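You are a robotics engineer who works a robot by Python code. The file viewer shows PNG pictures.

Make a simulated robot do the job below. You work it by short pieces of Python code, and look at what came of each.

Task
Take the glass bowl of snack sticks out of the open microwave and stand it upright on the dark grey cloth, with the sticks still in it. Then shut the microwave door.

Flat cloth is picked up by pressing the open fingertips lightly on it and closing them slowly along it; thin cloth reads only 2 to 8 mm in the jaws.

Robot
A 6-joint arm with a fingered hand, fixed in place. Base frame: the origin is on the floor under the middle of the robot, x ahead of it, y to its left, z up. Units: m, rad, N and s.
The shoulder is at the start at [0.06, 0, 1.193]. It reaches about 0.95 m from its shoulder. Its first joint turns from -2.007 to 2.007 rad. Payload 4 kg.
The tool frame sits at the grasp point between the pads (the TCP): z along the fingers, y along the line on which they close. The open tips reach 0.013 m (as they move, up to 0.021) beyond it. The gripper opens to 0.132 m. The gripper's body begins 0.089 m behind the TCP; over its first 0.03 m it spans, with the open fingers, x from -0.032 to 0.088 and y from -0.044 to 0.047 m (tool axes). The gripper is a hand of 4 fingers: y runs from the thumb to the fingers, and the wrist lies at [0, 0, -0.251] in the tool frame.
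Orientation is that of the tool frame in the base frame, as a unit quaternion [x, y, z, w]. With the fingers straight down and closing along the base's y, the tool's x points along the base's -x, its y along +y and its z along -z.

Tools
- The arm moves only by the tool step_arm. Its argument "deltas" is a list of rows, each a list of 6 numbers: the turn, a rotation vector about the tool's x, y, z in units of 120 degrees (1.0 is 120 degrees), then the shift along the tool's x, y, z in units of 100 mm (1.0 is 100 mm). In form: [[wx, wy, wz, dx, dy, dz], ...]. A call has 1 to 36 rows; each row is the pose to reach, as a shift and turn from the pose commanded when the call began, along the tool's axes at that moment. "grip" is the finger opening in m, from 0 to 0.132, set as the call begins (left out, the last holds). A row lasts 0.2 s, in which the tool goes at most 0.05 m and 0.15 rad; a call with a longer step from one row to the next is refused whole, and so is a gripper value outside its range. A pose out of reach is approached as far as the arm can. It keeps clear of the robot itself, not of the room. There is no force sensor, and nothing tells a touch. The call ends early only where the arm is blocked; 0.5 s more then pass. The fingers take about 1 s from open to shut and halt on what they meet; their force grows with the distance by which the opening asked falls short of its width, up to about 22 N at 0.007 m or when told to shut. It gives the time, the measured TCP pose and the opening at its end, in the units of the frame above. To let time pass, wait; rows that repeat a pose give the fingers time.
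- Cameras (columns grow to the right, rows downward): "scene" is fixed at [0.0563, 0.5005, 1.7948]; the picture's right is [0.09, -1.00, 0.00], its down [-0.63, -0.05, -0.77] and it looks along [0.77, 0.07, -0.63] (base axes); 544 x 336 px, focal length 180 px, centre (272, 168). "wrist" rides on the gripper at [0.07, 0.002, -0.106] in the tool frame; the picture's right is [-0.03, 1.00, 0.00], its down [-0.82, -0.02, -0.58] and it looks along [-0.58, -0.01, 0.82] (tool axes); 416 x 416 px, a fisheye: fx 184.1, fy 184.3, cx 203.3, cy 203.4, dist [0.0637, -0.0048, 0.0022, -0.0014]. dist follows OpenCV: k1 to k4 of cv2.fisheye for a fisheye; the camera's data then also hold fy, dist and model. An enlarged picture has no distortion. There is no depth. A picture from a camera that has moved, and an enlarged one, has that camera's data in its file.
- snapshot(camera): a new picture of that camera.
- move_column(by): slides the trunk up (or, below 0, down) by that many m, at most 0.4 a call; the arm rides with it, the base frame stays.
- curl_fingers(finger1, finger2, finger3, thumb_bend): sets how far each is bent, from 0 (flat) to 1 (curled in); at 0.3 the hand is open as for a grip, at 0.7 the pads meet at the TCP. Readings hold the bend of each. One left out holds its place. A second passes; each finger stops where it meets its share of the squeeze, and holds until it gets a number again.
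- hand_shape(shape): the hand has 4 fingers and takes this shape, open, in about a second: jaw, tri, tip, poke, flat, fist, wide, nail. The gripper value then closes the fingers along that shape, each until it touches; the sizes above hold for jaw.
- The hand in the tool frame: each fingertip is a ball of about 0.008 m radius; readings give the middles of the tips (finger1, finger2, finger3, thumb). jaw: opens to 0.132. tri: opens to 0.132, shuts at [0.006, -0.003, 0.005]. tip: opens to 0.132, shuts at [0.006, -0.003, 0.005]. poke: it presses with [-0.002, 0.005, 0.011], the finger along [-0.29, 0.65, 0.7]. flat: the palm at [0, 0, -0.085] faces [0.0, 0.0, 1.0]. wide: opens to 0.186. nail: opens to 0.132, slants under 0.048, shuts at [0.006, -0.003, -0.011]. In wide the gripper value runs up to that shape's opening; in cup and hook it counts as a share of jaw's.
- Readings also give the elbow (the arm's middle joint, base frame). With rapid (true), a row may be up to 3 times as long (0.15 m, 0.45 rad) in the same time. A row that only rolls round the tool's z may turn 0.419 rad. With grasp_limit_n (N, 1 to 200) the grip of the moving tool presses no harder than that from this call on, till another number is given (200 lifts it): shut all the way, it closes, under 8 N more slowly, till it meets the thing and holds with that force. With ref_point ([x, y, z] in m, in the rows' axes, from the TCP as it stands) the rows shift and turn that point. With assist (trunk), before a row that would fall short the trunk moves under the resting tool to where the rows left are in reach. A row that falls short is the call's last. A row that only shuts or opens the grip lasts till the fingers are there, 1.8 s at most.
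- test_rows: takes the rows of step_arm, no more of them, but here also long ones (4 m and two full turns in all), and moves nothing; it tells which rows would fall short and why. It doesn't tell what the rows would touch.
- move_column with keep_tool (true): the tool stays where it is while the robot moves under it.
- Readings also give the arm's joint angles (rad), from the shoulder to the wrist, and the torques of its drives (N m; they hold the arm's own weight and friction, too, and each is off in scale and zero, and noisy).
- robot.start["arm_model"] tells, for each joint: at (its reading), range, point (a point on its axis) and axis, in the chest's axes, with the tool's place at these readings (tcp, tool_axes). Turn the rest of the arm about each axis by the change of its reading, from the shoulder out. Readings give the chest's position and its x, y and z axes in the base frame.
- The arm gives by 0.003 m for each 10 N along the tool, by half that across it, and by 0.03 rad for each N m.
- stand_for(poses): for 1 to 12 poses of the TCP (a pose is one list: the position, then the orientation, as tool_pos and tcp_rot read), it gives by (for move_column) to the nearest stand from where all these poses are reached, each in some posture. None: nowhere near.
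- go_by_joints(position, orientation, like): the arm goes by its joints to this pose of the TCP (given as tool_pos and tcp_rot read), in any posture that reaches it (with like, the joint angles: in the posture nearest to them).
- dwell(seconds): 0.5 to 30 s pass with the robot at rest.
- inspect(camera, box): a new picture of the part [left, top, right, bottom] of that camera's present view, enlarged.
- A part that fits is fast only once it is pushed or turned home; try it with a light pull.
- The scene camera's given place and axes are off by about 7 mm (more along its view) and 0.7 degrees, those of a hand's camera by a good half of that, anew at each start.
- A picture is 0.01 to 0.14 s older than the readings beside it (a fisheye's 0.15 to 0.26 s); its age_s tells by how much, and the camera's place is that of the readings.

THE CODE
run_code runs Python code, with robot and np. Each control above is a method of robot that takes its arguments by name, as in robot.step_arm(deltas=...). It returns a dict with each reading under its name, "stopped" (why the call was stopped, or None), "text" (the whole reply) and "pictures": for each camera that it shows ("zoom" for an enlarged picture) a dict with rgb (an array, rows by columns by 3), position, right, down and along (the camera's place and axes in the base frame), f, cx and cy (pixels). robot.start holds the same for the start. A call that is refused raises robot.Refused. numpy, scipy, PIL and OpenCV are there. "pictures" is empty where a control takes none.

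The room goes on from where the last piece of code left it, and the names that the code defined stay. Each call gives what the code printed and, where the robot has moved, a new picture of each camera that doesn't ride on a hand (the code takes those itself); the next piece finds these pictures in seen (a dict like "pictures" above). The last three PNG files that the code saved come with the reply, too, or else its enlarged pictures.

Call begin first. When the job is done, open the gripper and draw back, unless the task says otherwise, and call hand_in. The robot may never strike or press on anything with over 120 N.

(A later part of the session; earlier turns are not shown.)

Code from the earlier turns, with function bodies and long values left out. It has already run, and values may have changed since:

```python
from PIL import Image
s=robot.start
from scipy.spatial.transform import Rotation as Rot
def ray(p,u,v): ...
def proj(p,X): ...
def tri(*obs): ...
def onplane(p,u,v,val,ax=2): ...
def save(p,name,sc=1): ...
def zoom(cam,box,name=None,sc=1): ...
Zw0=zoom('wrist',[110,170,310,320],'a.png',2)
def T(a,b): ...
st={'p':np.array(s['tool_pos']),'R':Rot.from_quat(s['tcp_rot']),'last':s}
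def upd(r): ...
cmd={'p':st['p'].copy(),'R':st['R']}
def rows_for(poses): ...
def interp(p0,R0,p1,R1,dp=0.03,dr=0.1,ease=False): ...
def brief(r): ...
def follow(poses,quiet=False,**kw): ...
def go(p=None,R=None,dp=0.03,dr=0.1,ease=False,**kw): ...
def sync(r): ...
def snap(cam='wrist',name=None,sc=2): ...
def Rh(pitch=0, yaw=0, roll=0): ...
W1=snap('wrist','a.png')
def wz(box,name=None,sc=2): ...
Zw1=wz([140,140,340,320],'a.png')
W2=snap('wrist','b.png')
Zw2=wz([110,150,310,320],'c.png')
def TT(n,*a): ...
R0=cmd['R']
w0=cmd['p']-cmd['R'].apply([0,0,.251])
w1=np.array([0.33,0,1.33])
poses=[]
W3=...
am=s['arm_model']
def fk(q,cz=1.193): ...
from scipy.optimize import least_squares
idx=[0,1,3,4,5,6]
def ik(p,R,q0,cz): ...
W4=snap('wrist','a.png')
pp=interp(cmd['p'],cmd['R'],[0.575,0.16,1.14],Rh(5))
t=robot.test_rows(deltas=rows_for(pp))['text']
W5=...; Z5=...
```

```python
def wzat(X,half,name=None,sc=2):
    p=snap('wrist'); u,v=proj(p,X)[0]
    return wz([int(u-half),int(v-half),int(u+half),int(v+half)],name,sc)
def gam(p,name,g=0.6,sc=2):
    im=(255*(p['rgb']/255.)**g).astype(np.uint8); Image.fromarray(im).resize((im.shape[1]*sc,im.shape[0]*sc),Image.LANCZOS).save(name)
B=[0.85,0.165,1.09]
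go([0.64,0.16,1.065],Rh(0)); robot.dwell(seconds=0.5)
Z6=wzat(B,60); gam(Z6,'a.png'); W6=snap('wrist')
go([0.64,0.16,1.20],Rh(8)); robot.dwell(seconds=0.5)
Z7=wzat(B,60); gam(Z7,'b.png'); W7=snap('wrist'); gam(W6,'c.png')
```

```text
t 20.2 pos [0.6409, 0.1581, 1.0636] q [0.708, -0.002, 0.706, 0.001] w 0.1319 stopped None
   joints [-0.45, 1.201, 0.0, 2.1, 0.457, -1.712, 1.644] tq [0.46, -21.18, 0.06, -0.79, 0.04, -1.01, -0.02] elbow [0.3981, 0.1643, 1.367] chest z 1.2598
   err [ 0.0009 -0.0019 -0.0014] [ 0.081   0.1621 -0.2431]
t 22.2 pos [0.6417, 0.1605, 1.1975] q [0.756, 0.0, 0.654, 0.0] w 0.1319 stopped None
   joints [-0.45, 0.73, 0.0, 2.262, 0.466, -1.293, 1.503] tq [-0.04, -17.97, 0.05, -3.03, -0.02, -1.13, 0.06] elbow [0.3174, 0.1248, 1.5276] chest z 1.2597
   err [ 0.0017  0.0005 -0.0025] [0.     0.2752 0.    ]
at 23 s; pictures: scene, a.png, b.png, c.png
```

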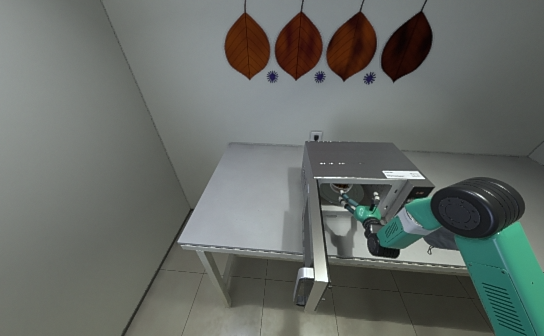

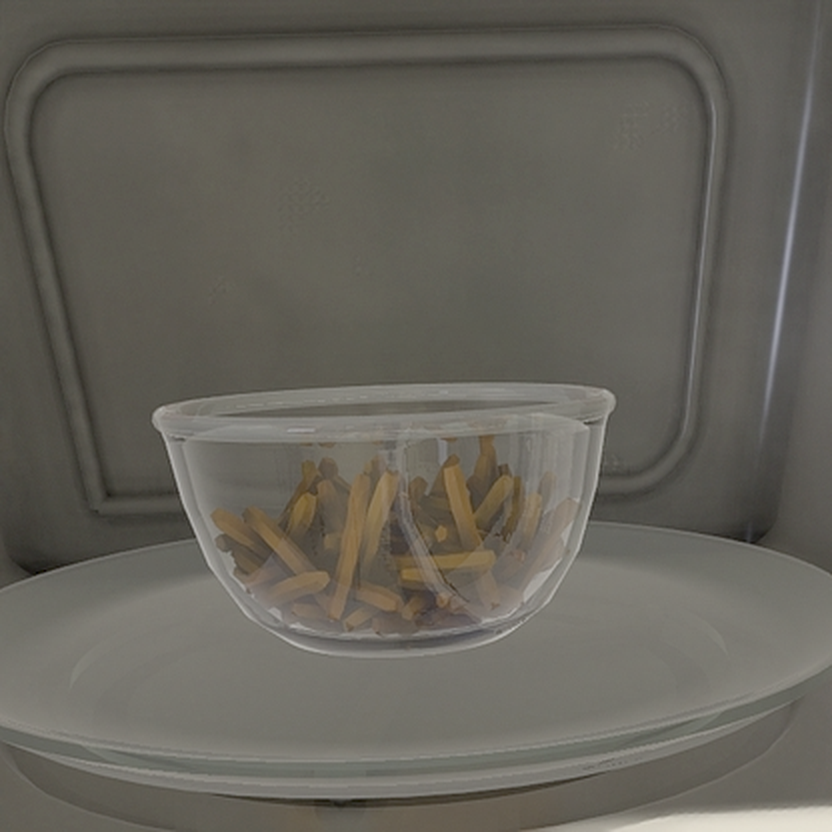

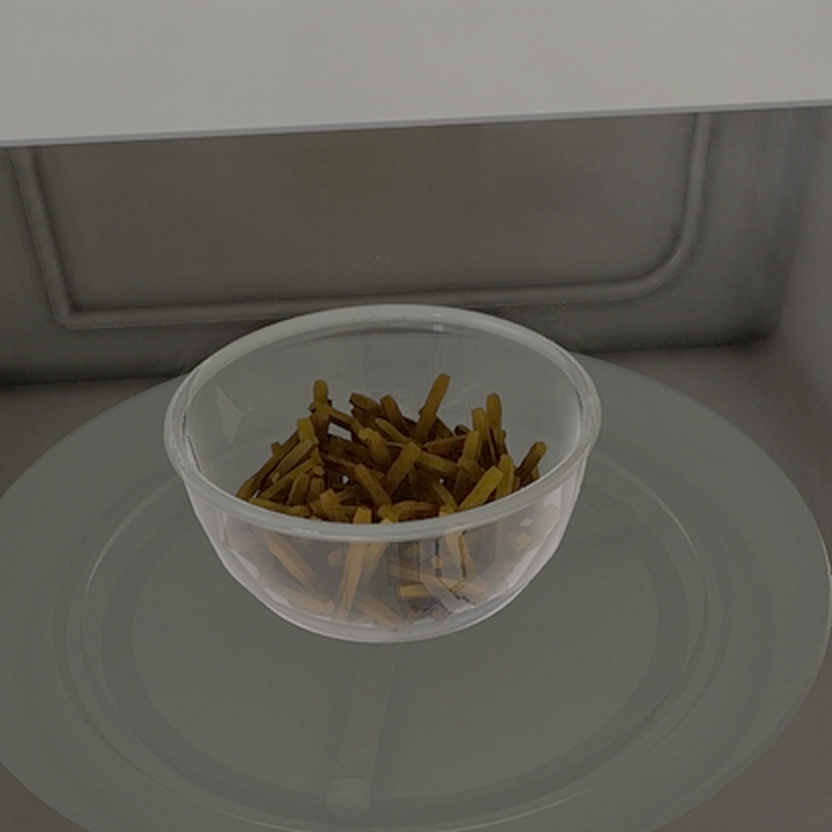

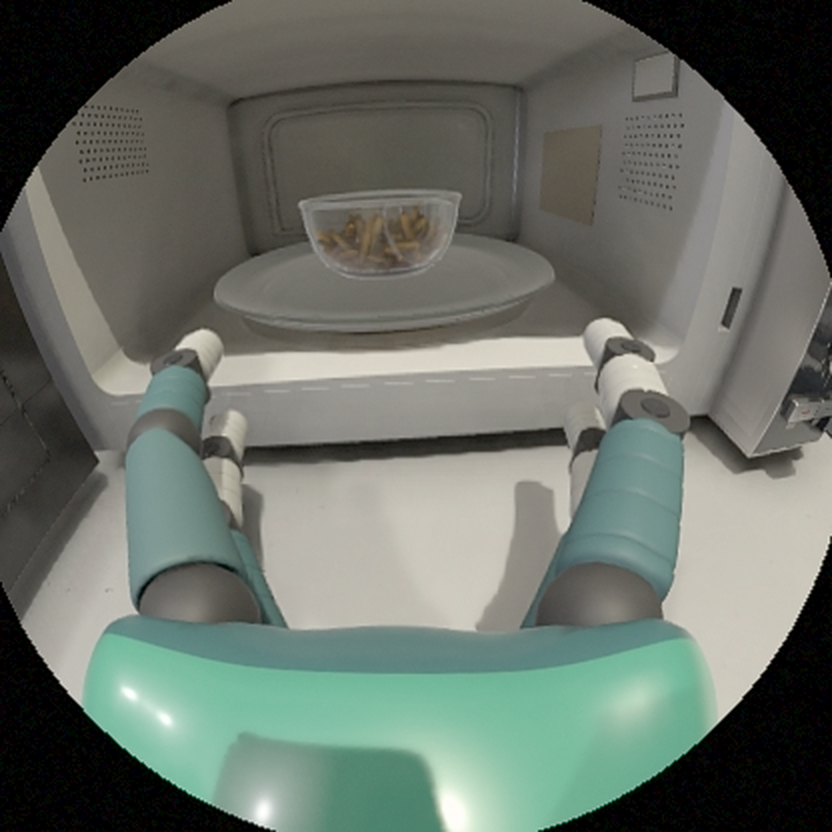

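```python
th=np.linspace(0,2*np.pi,1440)
def circ(c): return np.stack([c[0]+c[3]*np.cos(th),c[1]+c[3]*np.sin(th),c[2]+0*th],1)
def fitc(obs,c0,fix={}):
    def f(c):
        c=c.copy()
        for k,v in fix.items(): c[k]=v
        out=[]
        for p,pts in obs:
            uv=proj(p,circ(c))
            for u,v in pts:
                d=uv-[u/2-.25,v/2-.25]; i=np.argmin((d**2).sum(1)); t=uv[(i+1)%1439]-uv[i-1]; t/=np.linalg.norm(t)
                out.append(d[i,0]*t[1]-d[i,1]*t[0])
        return np.array(out)
    o=least_squares(f,np.array(c0,float),diff_step=1e-4); print(o.x,np.round(o.fun,1)); return o.x
rim=fitc([(Z5,[(182,360),(545,347),(370,296),(360,411)]),(Z6,[(151,419),(616,401),(384,385),(384,428)]),(Z7,[(163,430),(603,415),(385,305),(385,539)]),(Zw0,[(371,475),(506,470),(440,516),(438,432)])],[0.85,0.17,1.11,0.055])
plate=fitc([(Z5,[(0,540),(739,510),(370,683)]),(W6,[(214,293),(555,275),(385,322)]),(Zw0,[(298,425),(572,420),(440,327)]),(W4,[(288,393),(503,381)]),(Z7,[(831,600)])],[0.85,0.17,1.06,0.125])
# bowl profile from silhouette rays
def prof(p,u,v):
    o,d=ray(p,u/2-.25,v/2-.25); t=((rim[:2]-o[:2])@d[:2])/(d[:2]@d[:2]); X=o+t*d; return round(np.linalg.norm(X[:2]-rim[:2]),4),round(X[2],4)
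for u,v in [(151,419),(164,438),(178,490),(200,548),(225,590),(250,620),(290,643),(616,401),(606,422),(599,480),(582,545),(555,595),(530,618),(495,640)]: print((u,v),prof(Z6,u,v))
print('foot near',tri((Z6,385/2,657/2),(Z7,385/2,643/2)),tri((Z5,362/2,546/2),(Z6,385/2,657/2)))
TT('slot up',(W5,692,209),(W3,442,373),(Zw0,161,470),(Zw1,339,480))
TT('cav tr',(W5,668,134),(W3,400,327),(Zw0,192,529),(Zw1,391,533))
TT('cav tl',(W5,110,156),(W3,42,368))
for n,p,u,v in [('top edge',Z7,400,126),('top edge',W5,400,99),('top edge',W4,400,319),('floor edge',W6,400,375),('floor edge',W5,400,402),('floor',W4,400,482),('left',W5,130,260),('left',W6,55,290),('right',W6,705,250)]:
    print(n,onplane(p,u/2,v/2,0.695,0))
```

```text
[0.833  0.1759 1.1154 0.0622] [-0.2 -1.5  0.5  1.6  0.1 -0.   3.6  2.  -0.8 -0.1  2.  -0.3  1.1 -0.5
 -0.9  3.4]
[0.8294 0.1761 1.0664 0.1323] [ 0.1 -0.3 -2.  -0.9  0.   0.8  1.8 -0.5  4.9  1.5  0.4 -0.4]
(151, 419) (np.float64(0.0617), np.float64(1.1149))
(164, 438) (np.float64(0.0593), np.float64(1.1105))
(178, 490) (np.float64(0.0582), np.float64(1.0984))
(200, 548) (np.float64(0.055), np.float64(1.0837))
(225, 590) (np.float64(0.0501), np.float64(1.0721))
(250, 620) (np.float64(0.0443), np.float64(1.0631))
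(290, 643) (np.float64(0.0335), np.float64(1.0553))
(616, 401) (np.float64(0.062), np.float64(1.1152))
(606, 422) (np.float64(0.0596), np.float64(1.1104))
(599, 480) (np.float64(0.0586), np.float64(1.0968))
(582, 545) (np.float64(0.0547), np.float64(1.0803))
(555, 595) (np.float64(0.0474), np.float64(1.0665))
(530, 618) (np.float64(0.0401), np.float64(1.0598))
(495, 640) (np.float64(0.0295), np.float64(1.0531))
foot near (array([0.7962, 0.1775, 1.0589]), [0.0001, 0.0001]) (array([0.7964, 0.178 , 1.0587]), [0.0004, 0.0004])
slot up [ 0.6966 -0.0272  1.1935] [0.0013, 0.0028, 0.0016, 0.0024]
cav tr [0.6968 0.0036 1.2363] [0.0018, 0.0016, 0.0015, 0.0028]
cav tl [0.6789 0.33   1.2371] [0.0012, 0.0012]
top edge [0.695  0.1629 1.2351]
top edge [0.695  0.1631 1.2394]
top edge [0.695  0.1636 1.2335]
floor edge [0.695  0.1611 1.0373]
floor edge [0.695  0.1696 1.0355]
floor [0.695  0.1704 1.0377]
left [0.695  0.3524 1.1677]
left [0.695  0.357  1.1048]
right [0.695  0.0052 1.1102]
at 23 s; pictures: none, as the robot has not moved
```

```python
from PIL import ImageDraw
def overlay(p,name,balls=[],lines=[],sc=2,g=0.7):
    im=Image.fromarray((255*(p['rgb']/255.)**g).astype(np.uint8)).resize((p['rgb'].shape[1]*sc,p['rgb'].shape[0]*sc),Image.LANCZOS); d=ImageDraw.Draw(im)
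    for X,rr in balls:
        v=X-p['position']; v/=np.linalg.norm(v); a=np.cross(v,[0.3,0.2,1]);a/=np.linalg.norm(a);b=np.cross(v,a)
        tt=np.linspace(0,2*np.pi,40); uv=(proj(p,X+rr*(np.outer(np.cos(tt),a)+np.outer(np.sin(tt),b)))+.5)*sc-.5
        d.line([tuple(x) for x in uv],fill=(255,0,0))
    for L in lines:
        uv=(proj(p,L)+.5)*sc-.5; d.line([tuple(x) for x in uv],fill=(255,255,0))
    im.save(name)
def tips(): return [st['p']+st['R'].apply(t) for t in st['last']['fingertips']]
go([0.60,0.176,1.15],Rh(12)); robot.dwell(seconds=0.5)
Zf=wz([50,120,360,330]); overlay(Zf,'a.png',[(t,0.008) for t in tips()],sc=3)
def intool(p,u,v,x):
    o,d=ray(p,u/2-.25,v/2-.25); o=p['tR'].inv().apply(o-p['tp']); d=p['tR'].inv().apply(d); return o+d*(x-o[0])/d[0]
for u,v,x in [(604,335,.018),(630,348,.028),(655,408,.029),(598,605,.018),(203,347,.018),(175,360,.028),(163,430,.018),(198,605,.018)]: print(intool(W5,u,v,x))
r=upd(robot.hand_shape(shape='wide')); print(r['text'])
robot.dwell(seconds=0.5)
Wf=snap('wrist'); overlay(Wf,'b.png',[(t,0.008) for t in tips()])
zoom('scene',[320,180,420,280],'c.png',2)
```

```text
t 23.8 pos [0.6009, 0.1755, 1.1495] q [0.777, 0.0, 0.629, 0.003] w 0.1319 stopped None
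   joints [-0.538, 0.81, 0.0, 2.337, 0.539, -1.367, 1.571] tq [0.1, -18.52, 0.11, -2.02, 0.06, -1.02, 0.01] elbow [0.3256, 0.1573, 1.5031] chest z 1.2598
   err [ 0.0009 -0.0005 -0.0005] [-0.2672  0.018  -0.2164]
[0.018  0.0718 0.0087]
[ 0.028   0.0624 -0.0219]
[ 0.029   0.0517 -0.0516]
[ 0.018   0.0282 -0.0853]
[ 0.018  -0.0742  0.0064]
[ 0.028  -0.0652 -0.0229]
[ 0.018  -0.0621 -0.0419]
[ 0.018  -0.0319 -0.0851]
time_s: 25.2
tool_pos: [0.6012, 0.1754, 1.15]
tcp_rot: [0.777, 0.0, 0.629, 0.003]
gripper_width: 0.1851
shape: wide
bend: [0.03, 0.03, 0.03, 0.0]
fingertips: [[0.0181, 0.1005, -0.0118], [-0.0178, 0.1013, -0.0124], [-0.0174, -0.1008, -0.0121], [0.0185, -0.101, -0.014]]
joint angles: [-0.538, 0.808, 0.0, 2.337, 0.539, -1.365, 1.569]
joint torques: [0.24, -18.03, 0.03, -1.77, 0.02, -1.05, 0.0]
elbow: [0.3265, 0.1569, 1.5045]
trunk travel left (down, up): [-0.97, 0.02]
chest position: [-0.0004, -0.0001, 1.2598]
chest axes: [[1.0, 0.0, 0.0], [0.0, 1.0, 0.0], [0.0, 0.0, 1.0]]
at 26 s; pictures: scene, a.png, b.png, c.png
```

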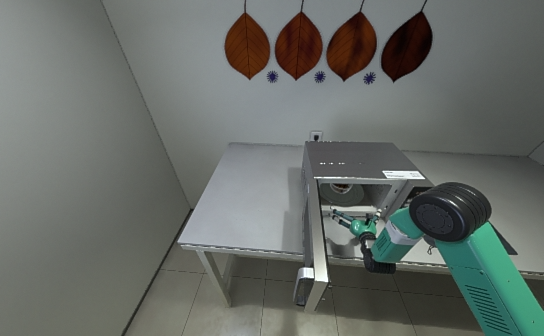

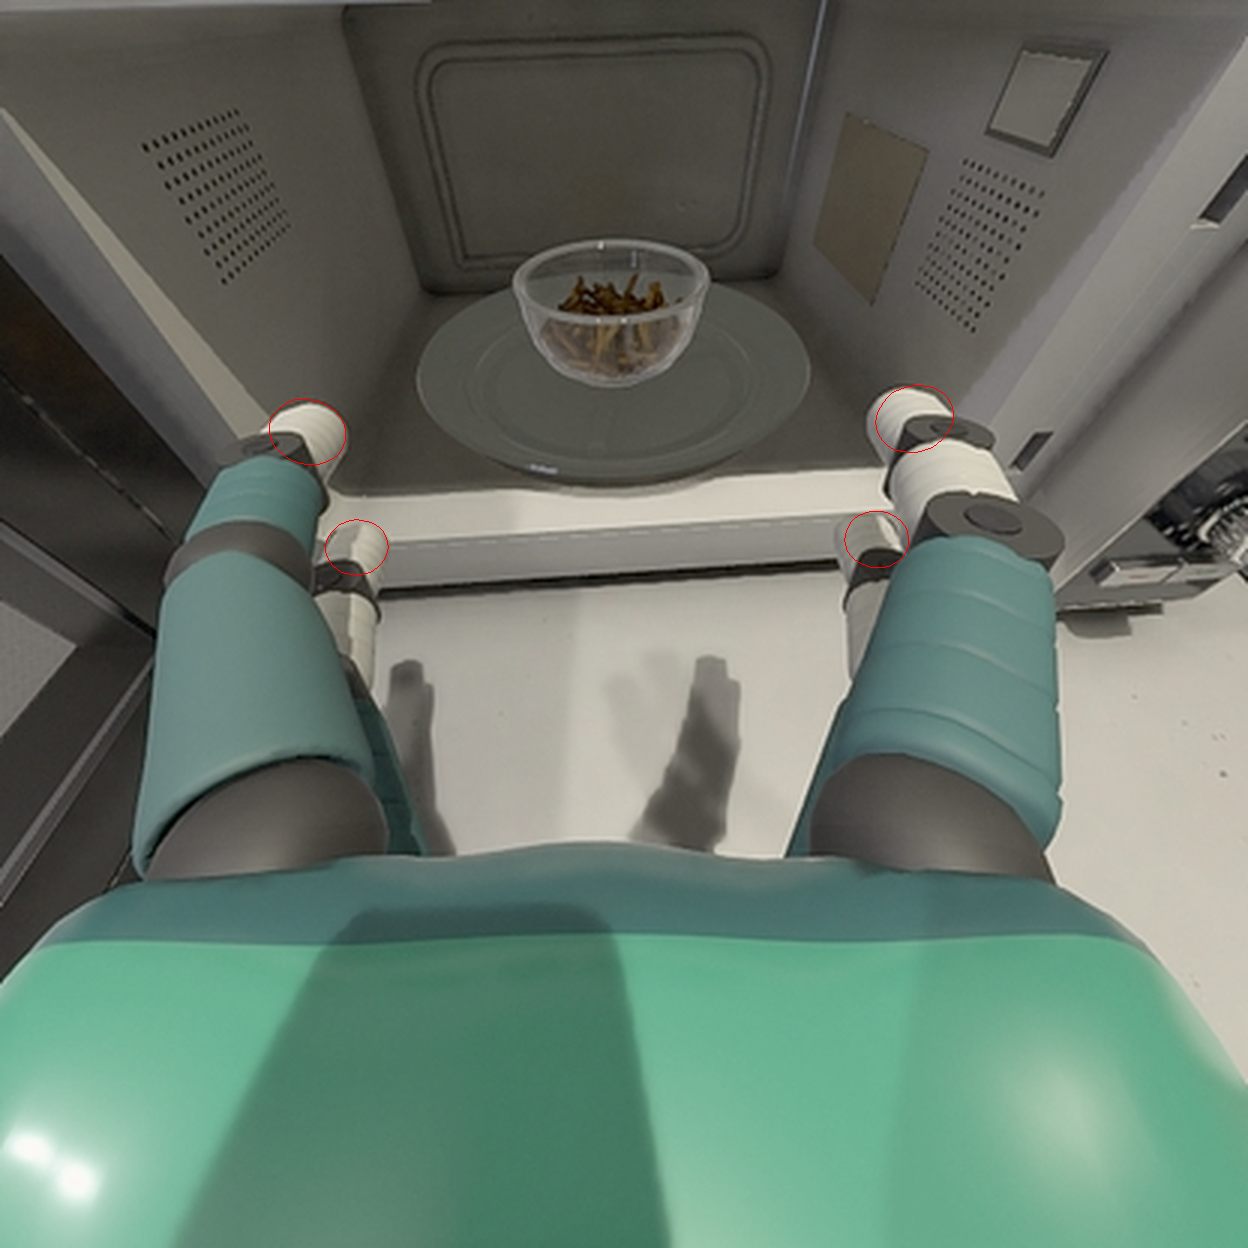

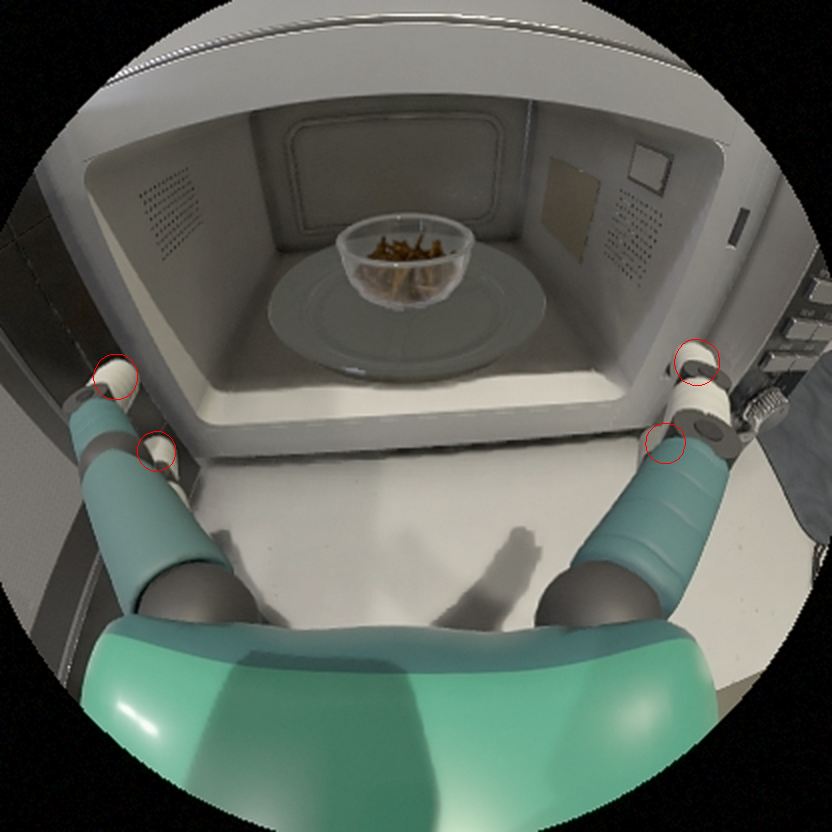

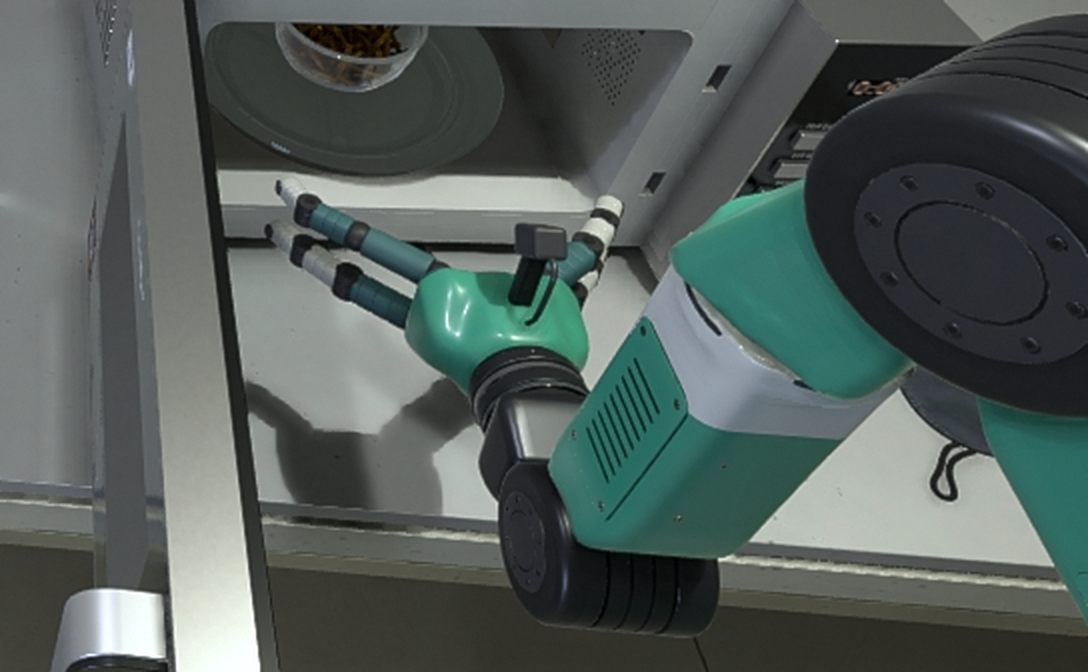

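```python
RG=Rh(10)
go([0.66,0.176,1.112],RG,grip=0.155)
go([0.765,0.176,1.104],RG,dp=0.015,ease=True); robot.dwell(seconds=0.5)
print(st['last']['fingertips'],st['last']['bend'])
Z8=wz([70,70,340,290]); overlay(Z8,'a.png',[(t,0.008) for t in tips()],[circ(rim),circ(plate),circ([rim[0],rim[1],1.057,0.033])],sc=3)
zoom('scene',[310,165,400,240],'c.png',2)
```

```text
t 26.7 pos [0.659, 0.175, 1.1125] q [0.767, 0.0, 0.642, 0.001] w 0.1552 stopped None
   joints [-0.463, 0.958, 0.0, 2.128, 0.469, -1.342, 1.543] tq [-0.17, -20.78, -0.09, -2.15, -0.12, -1.16, 0.07] elbow [0.3659, 0.1529, 1.4545] chest z 1.2598
   err [-0.001  -0.001   0.0005] [-0.0878  0.1395 -0.0736]
t 29.3 pos [0.7658, 0.1763, 1.1029] q [0.768, -0.001, 0.641, 0.002] w 0.1542 stopped None
   joints [-0.368, 1.059, 0.0, 1.749, 0.415, -1.084, 1.435] tq [0.28, -23.14, 0.05, -4.21, -0.23, -0.96, 0.03] elbow [0.3977, 0.1285, 1.4177] chest z 1.2598
   err [ 0.0008  0.0003 -0.0011] [-0.1019  0.3009 -0.235 ]
[[0.0183, 0.0853, -0.0015], [-0.0177, 0.0848, -0.0016], [-0.0179, -0.0854, -0.0019], [0.0174, -0.0847, -0.0028]] [0.2, 0.2, 0.2, 0.13]
at 30 s; pictures: scene, a.png, c.png
```

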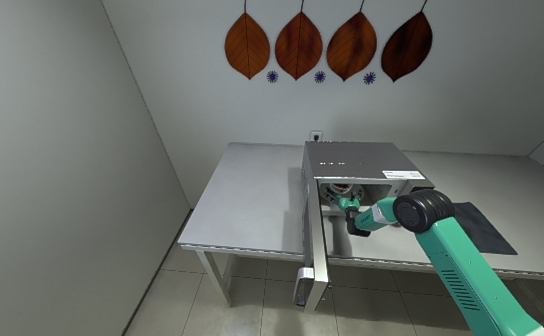

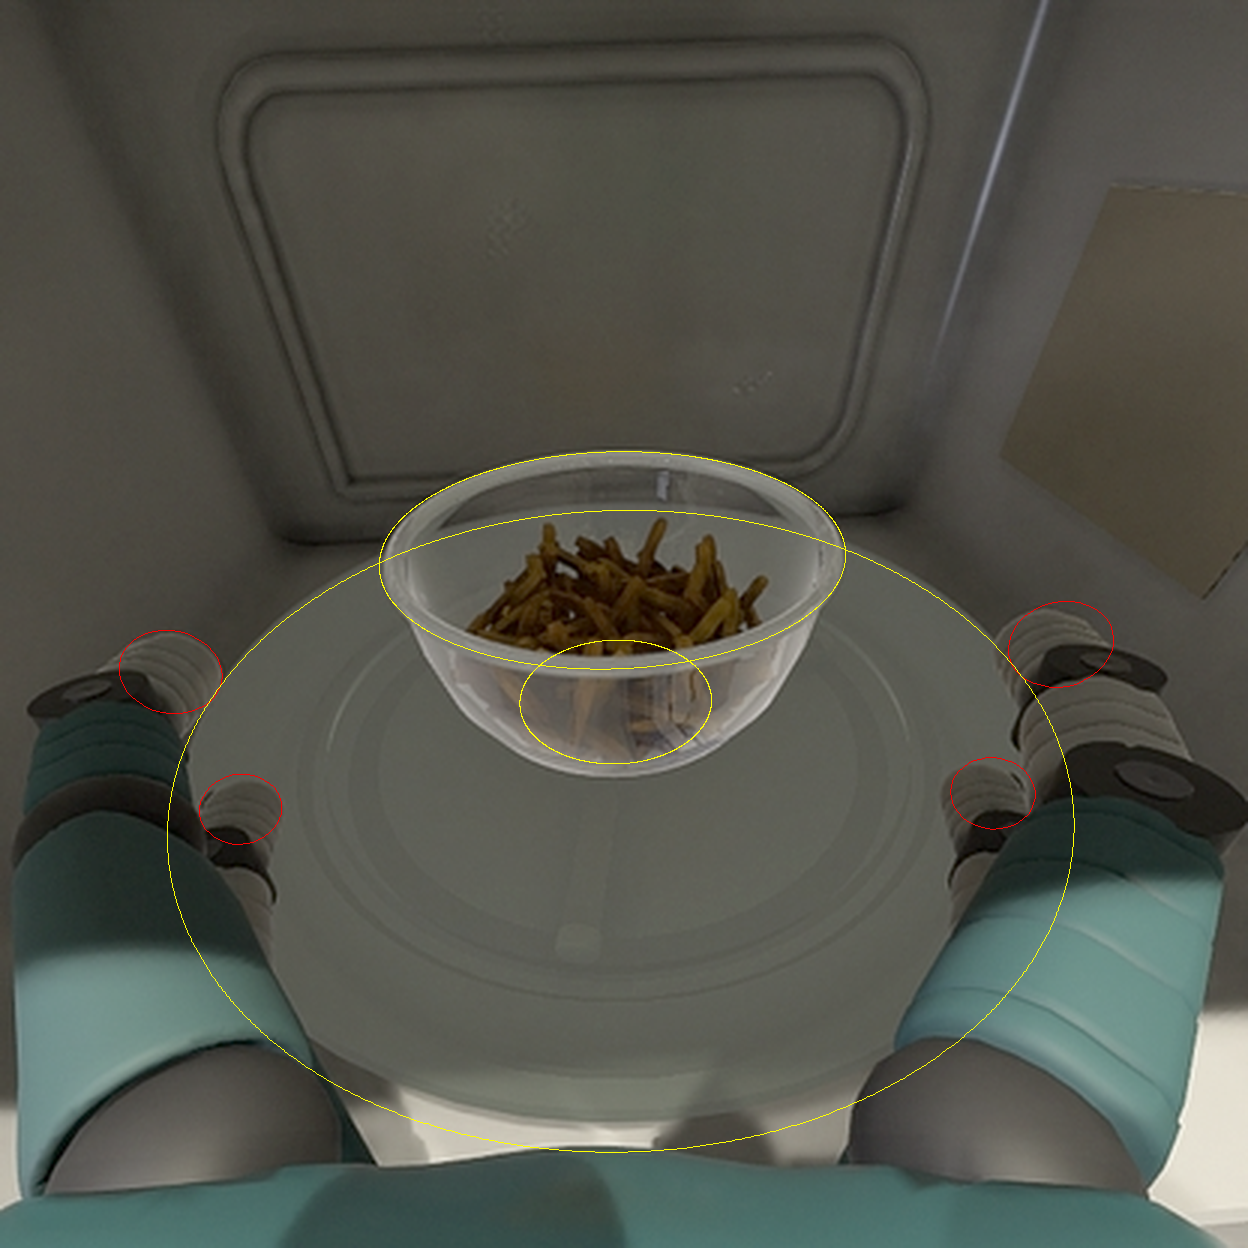

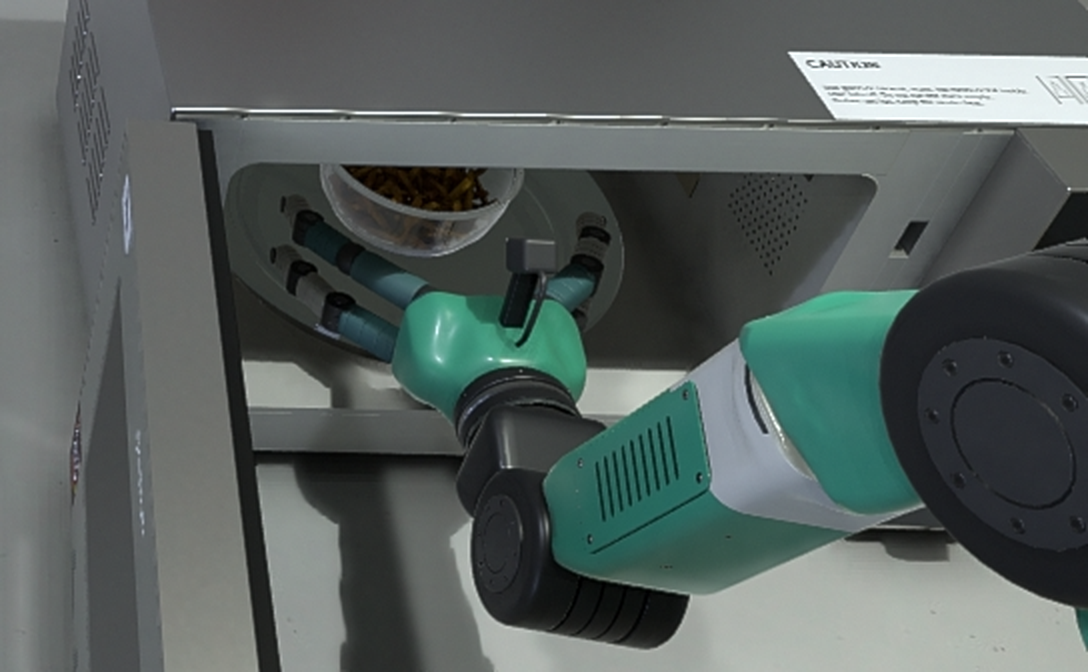

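```python
go([0.80,0.1762,1.096],RG,dp=0.01,ease=True,quiet=True)
go([0.826,0.1762,1.0885],RG,dp=0.008,ease=True); robot.dwell(seconds=0.5)
print(tips())
Z9=wz([70,70,340,290]); overlay(Z9,'a.png',[(t,0.008) for t in tips()],[circ(rim)],sc=3)
zoom('scene',[310,165,400,240],'c.png',2)
```

```text
t 32.9 pos [0.8264, 0.1751, 1.0888] q [0.768, 0.0, 0.641, 0.001] w 0.1542 stopped None
   joints [-0.328, 1.166, 0.0, 1.482, 0.408, -0.93, 1.377] tq [0.36, -24.45, 0.02, -4.72, -0.26, -1.07, 0.08] elbow [0.4149, 0.1199, 1.3815] chest z 1.2598
   err [ 0.0004 -0.0011  0.0003] [-0.0878  0.3009 -0.0736]
[array([0.8281, 0.0898, 1.1072]), array([0.8216, 0.0903, 1.0718]), array([0.8214, 0.2605, 1.0714]), array([0.8269, 0.2598, 1.1063])]
at 33 s; pictures: scene, a.png, c.png
```

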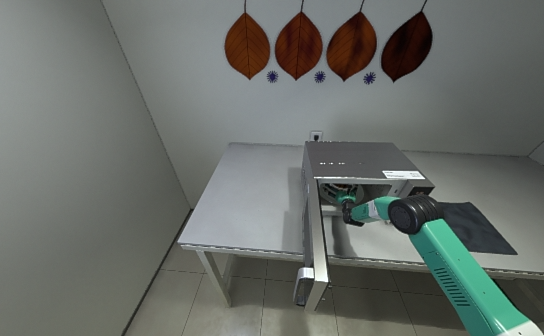

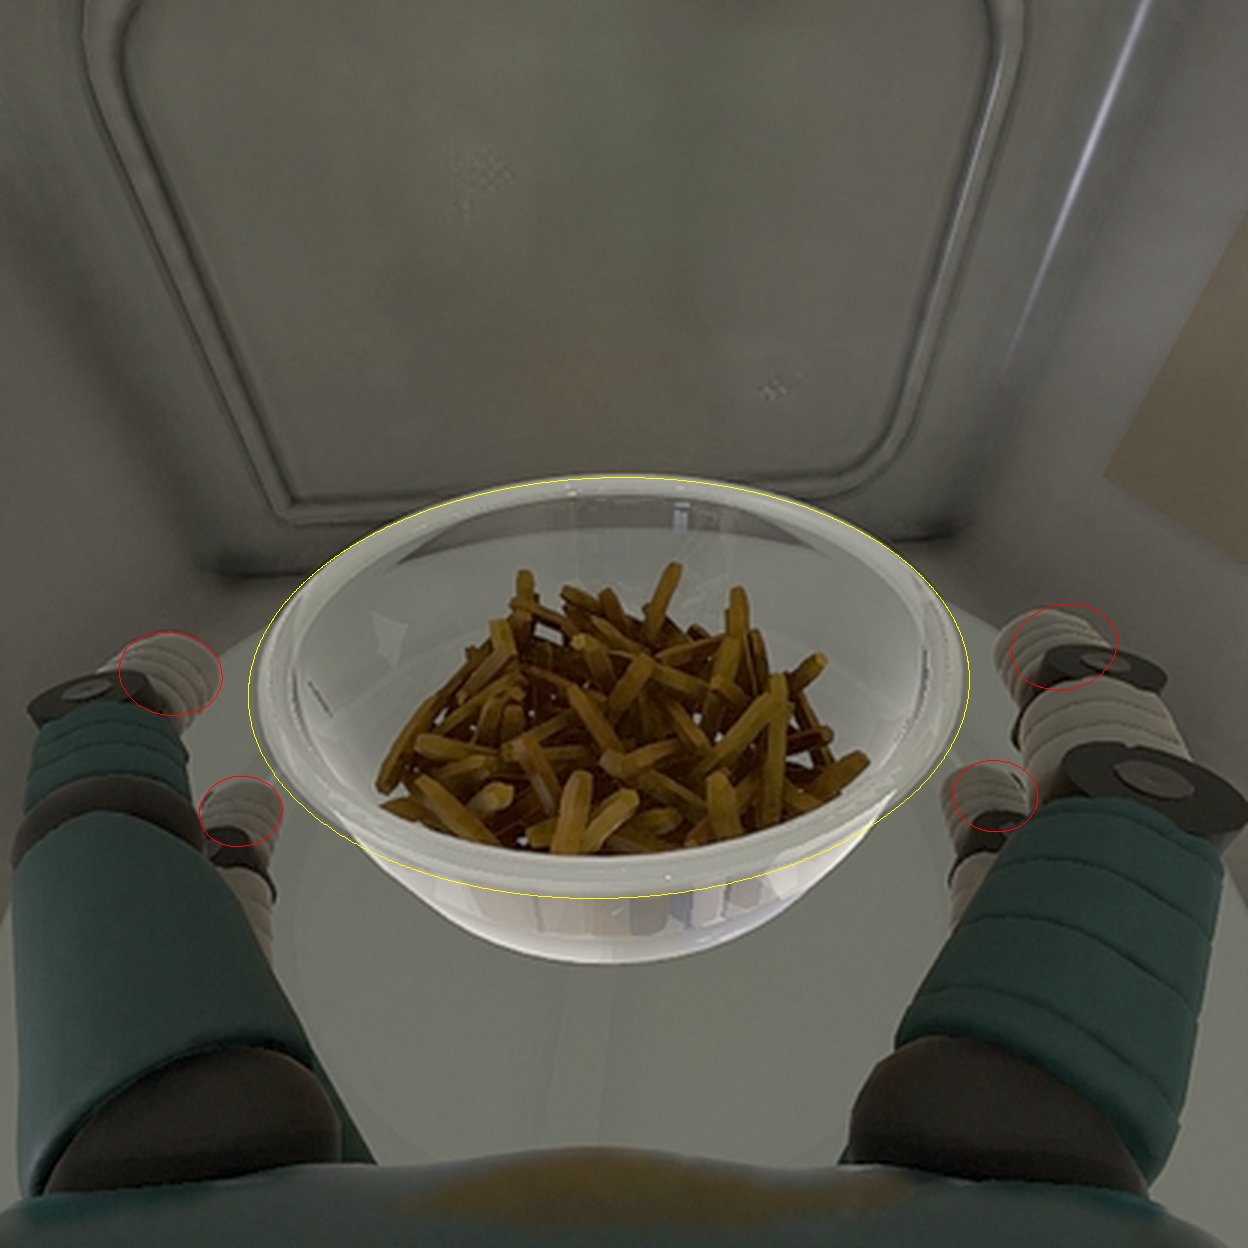

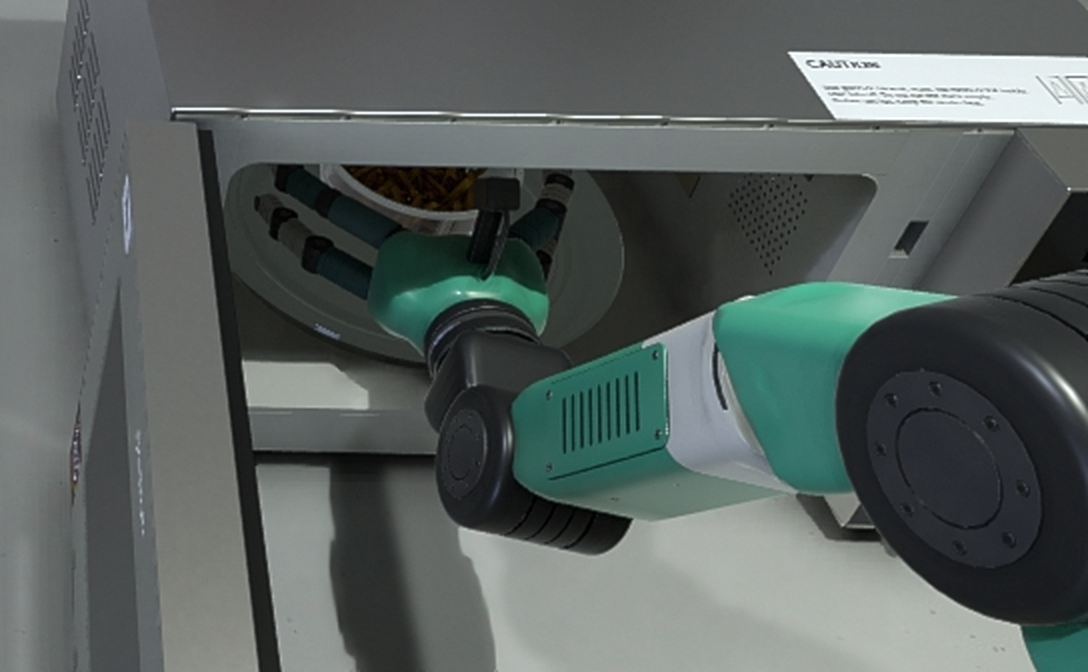

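```python
go([0.829,0.1762,1.088],RG,dp=0.008)
tq_before=st['last']['joint torques']
hold=lambda n,**kw: follow([(cmd['p'],cmd['R'])]*n,**kw)
r=hold(3,grip=0.142); 
r=hold(10,grip=0.0,grasp_limit_n=6)
print(r['text'])
robot.dwell(seconds=0.5)
Z10=wz([70,70,340,290]); overlay(Z10,'a.png',[(t,0.008) for t in tips()],[circ(rim)],sc=3)
```

```text
t 33.9 pos [0.8292, 0.1759, 1.0878] q [0.767, 0.0, 0.641, 0.001] w 0.1542 stopped None
   joints [-0.326, 1.169, 0.0, 1.47, 0.41, -0.922, 1.374] tq [0.19, -24.49, 0.04, -4.73, -0.17, -0.99, 0.01] elbow [0.4124, 0.1195, 1.38] chest z 1.2598
   err [ 0.0002 -0.0003 -0.0002] [-0.0878  0.2274 -0.0737]
t 34.8 pos [0.8291, 0.176, 1.0878] q [0.767, -0.001, 0.642, 0.002] w 0.1376 stopped None
   joints [-0.326, 1.171, 0.0, 1.47, 0.41, -0.922, 1.374] tq [0.06, -24.75, 0.1, -4.58, -0.16, -1.03, 0.03] elbow [0.4124, 0.1195, 1.38] chest z 1.2598
   err [ 0.0001 -0.0002 -0.0002] [-0.1019  0.1395 -0.235 ]
t 38.0 pos [0.8293, 0.1749, 1.0872] q [0.767, 0.0, 0.642, 0.001] w 0.0988 stopped None
   joints [-0.325, 1.171, 0.0, 1.468, 0.408, -0.922, 1.374] tq [0.02, -25.88, 0.02, -5.13, -0.21, -1.32, 0.02] elbow [0.4153, 0.1163, 1.3805] chest z 1.2598
   err [ 0.0003 -0.0013 -0.0008] [-0.0878  0.1395 -0.0736]
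time_s: 38.0
tool_pos: [0.8293, 0.1749, 1.0872]
tcp_rot: [0.767, 0.0, 0.642, 0.001]
gripper_width: 0.0988
shape: wide
bend: [0.36, 0.43, 0.45, 0.39]
fingertips: [[0.0183, 0.0646, 0.0052], [-0.0186, 0.0521, 0.0055], [-0.0188, -0.0494, 0.005], [0.0178, -0.0623, 0.0044]]
joint angles: [-0.325, 1.171, 0.0, 1.468, 0.408, -0.922, 1.374]
joint torques: [0.02, -25.88, 0.02, -5.13, -0.21, -1.32, 0.02]
elbow: [0.4153, 0.1163, 1.3805]
joints allow a turn about the tool's z of: [1.571, -4.363]
trunk travel left (down, up): [-0.97, 0.02]
chest position: [-0.0002, 0.0, 1.2598]
chest axes: [[1.0, 0.0, -0.0001], [0.0, 1.0, 0.0], [0.0001, 0.0, 1.0]]
at 39 s; pictures: scene, a.png
```

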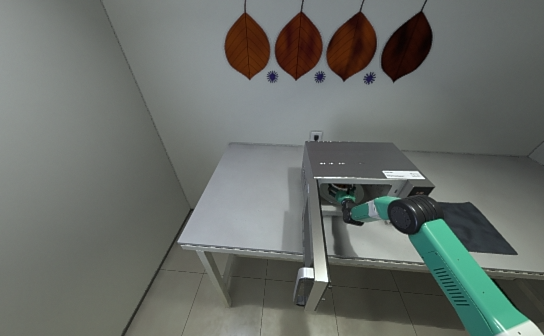

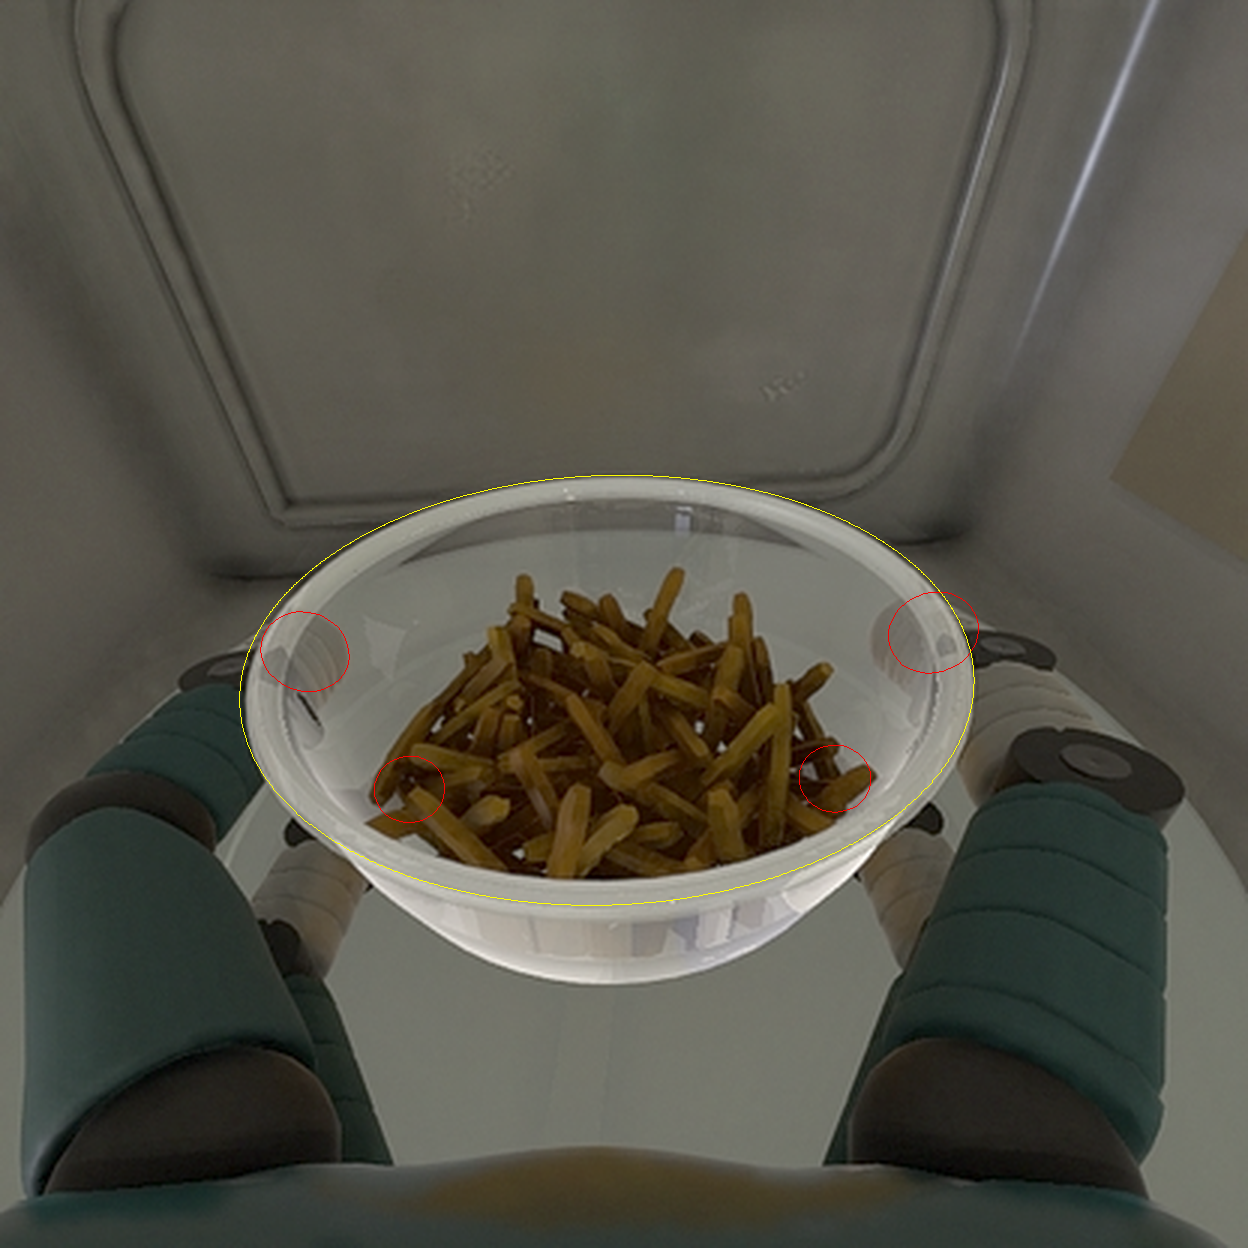

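```python
r=hold(5,grip=0.0,grasp_limit_n=11); print(r['fingertips'])
robot.dwell(seconds=0.5)
Z11=wz([70,70,340,290]); overlay(Z11,'a.png',[],[circ(rim)],sc=2)
rimT=st['R'].inv().apply(circ(rim)-st['p'])
r=go([0.829,0.1762,1.110],RG,dp=0.005,ease=True); print(r['fingertips'])
robot.dwell(seconds=1)
def chk(name,sc=2):
    Z=wz([70,70,340,290]); overlay(Z,name,[],[st['p']+st['R'].apply(rimT)],sc=sc); return Z
Z12=chk('b.png')
zoom('scene',[310,165,400,240],'c.png',2)
```

```text
t 39.6 pos [0.8294, 0.1748, 1.0871] q [0.767, -0.001, 0.641, 0.001] w 0.0964 stopped None
   joints [-0.325, 1.171, 0.0, 1.468, 0.408, -0.922, 1.374] tq [0.01, -26.3, 0.06, -5.3, -0.22, -1.5, 0.02] elbow [0.4153, 0.1163, 1.3805] chest z 1.2598
   err [ 0.0004 -0.0014 -0.0009] [-0.0141  0.2274 -0.1615]
[[0.0183, 0.0646, 0.0052], [-0.0181, 0.0511, 0.0046], [-0.0177, -0.0489, 0.0042], [0.0177, -0.0619, 0.005]]
t 42.0 pos [0.8298, 0.1754, 1.1097] q [0.768, 0.0, 0.64, 0.001] w 0.0964 stopped None
   joints [-0.325, 1.124, 0.0, 1.489, 0.417, -0.897, 1.361] tq [0.04, -26.64, 0.12, -5.33, -0.27, -1.5, -0.01] elbow [0.4087, 0.121, 1.395] chest z 1.2598
   err [ 0.0008 -0.0008 -0.0003] [-0.0878  0.3889 -0.0737]
[[0.0183, 0.0646, 0.0052], [-0.0181, 0.0511, 0.0046], [-0.0177, -0.0489, 0.0042], [0.0177, -0.0619, 0.005]]
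at 43 s; pictures: scene, a.png, b.png, c.png
```

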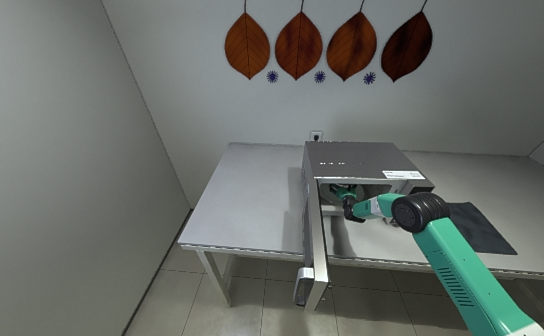

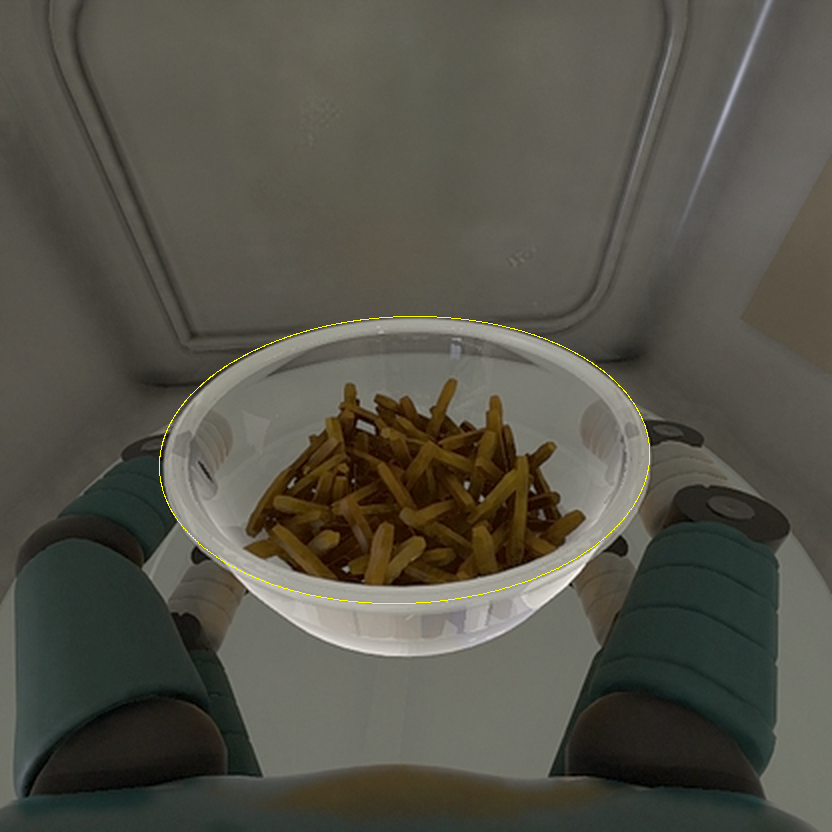

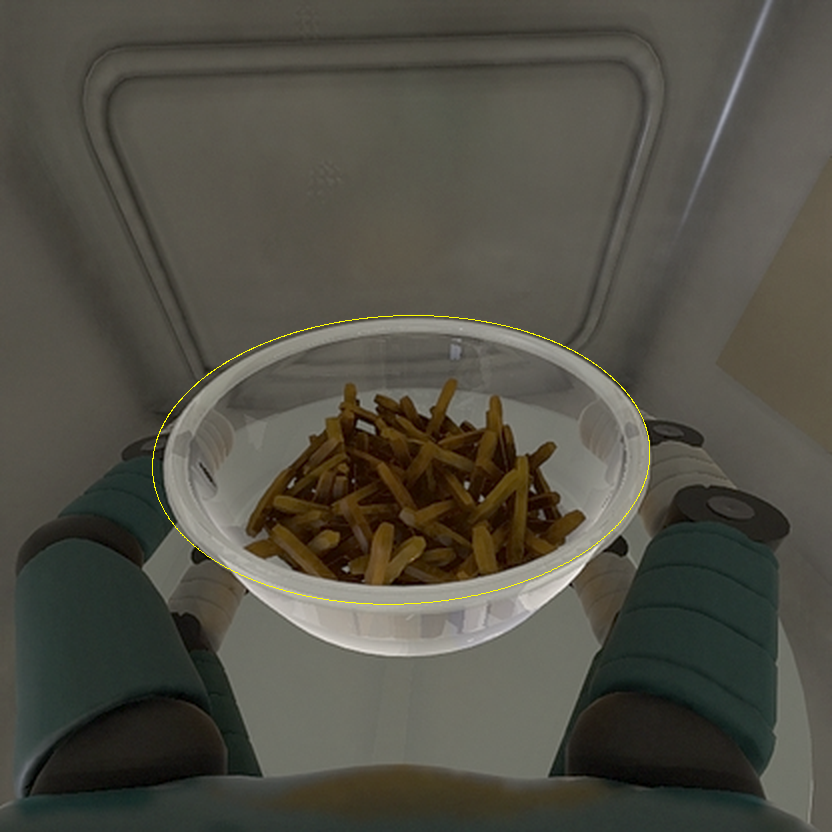

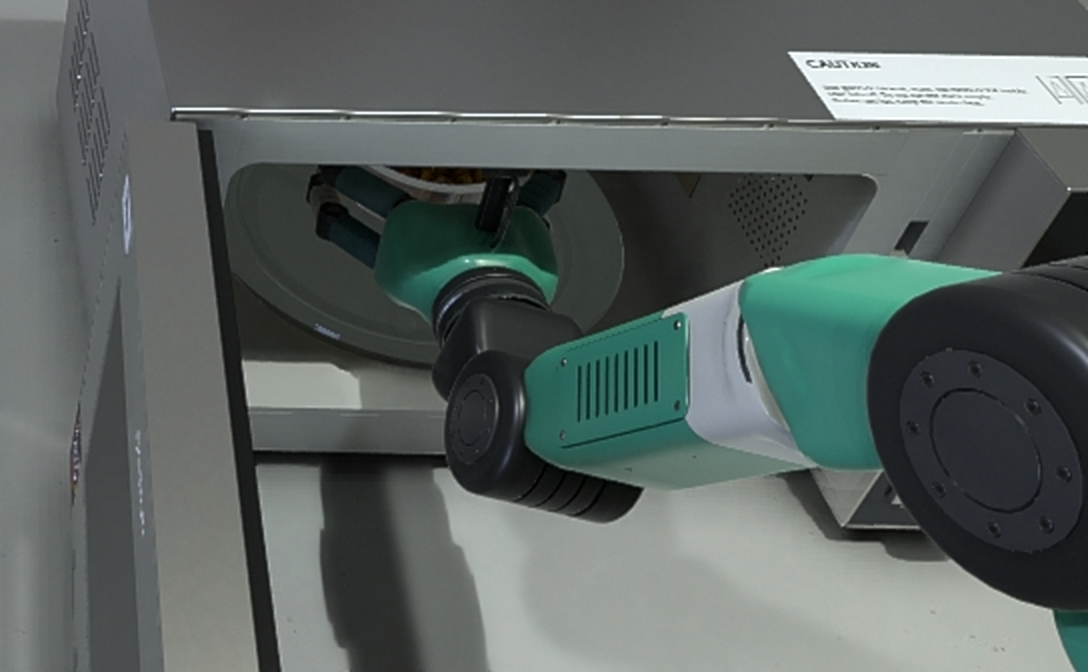

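```python
r=go([0.58,0.176,1.113],RG,dp=0.018,ease=True); print(r['fingertips'])
robot.dwell(seconds=0.5)
Z13=chk('a.png')
zoom('scene',[310,165,420,260],'c.png',2)
TT('cloth far right',(W3,736,402),(W4,783,398))
TT('cloth near right',(W3,819,556),(W2,96,356),(W1,129,357))
TT('cloth far left',(W1,354,485),(Zw1,153,415),(W2,303,478))
TT('loop',(Zw1,142,150),(Zw2,170,121),(W4,717,620))
TT('loop root',(Zw1,106,190),(Zw2,137,163),(W4,728,582))
TT('knob',(W5,750,390),(Zw2,271,305),(Zw1,244,331))
for p,u,v in [(W3,736,402),(W3,819,556),(W2,96,356),(Zw1,153,415),(Zw1,106,190)]: print(onplane(p,u/2,v/2,0.987))
```

```text
t 47.4 pos [0.5811, 0.1771, 1.1135] q [0.767, 0.0, 0.641, 0.001] w 0.0957 stopped None
   joints [-0.574, 0.941, 0.0, 2.363, 0.565, -1.527, 1.656] tq [-0.3, -20.42, 0.03, -1.08, 0.27, -1.51, 0.0] elbow [0.3404, 0.1847, 1.4585] chest z 1.2598
   err [0.0011 0.0011 0.0005] [-0.0878  0.2274 -0.0737]
[[0.0183, 0.0646, 0.0052], [-0.0181, 0.0511, 0.0046], [-0.0177, -0.0489, 0.0042], [0.0193, -0.0623, 0.0056]]
cloth far right [ 0.8844 -0.6395  0.9688] [0.0006, 0.0006]
cloth near right [ 0.5492 -0.5923  0.9782] [0.0056, 0.0022, 0.0037]
cloth far left [ 0.8005 -0.2009  1.0256] [0.0024, 0.0024, 0.0002]
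loop [ 0.516  -0.184   0.9811] [0.0006, 0.0009, 0.0004]
loop root [ 0.5553 -0.2225  0.9794] [0.0013, 0.0013, 0.0017]
knob [ 0.641  -0.0979  1.0822] [0.0039, 0.0028, 0.0011]
[ 0.8659 -0.6117  0.987 ]
[ 0.551  -0.5874  0.987 ]
[ 0.5441 -0.58    0.987 ]
[ 0.8457 -0.2076  0.987 ]
[ 0.5514 -0.2189  0.987 ]
at 48 s; pictures: scene, a.png, c.png
```

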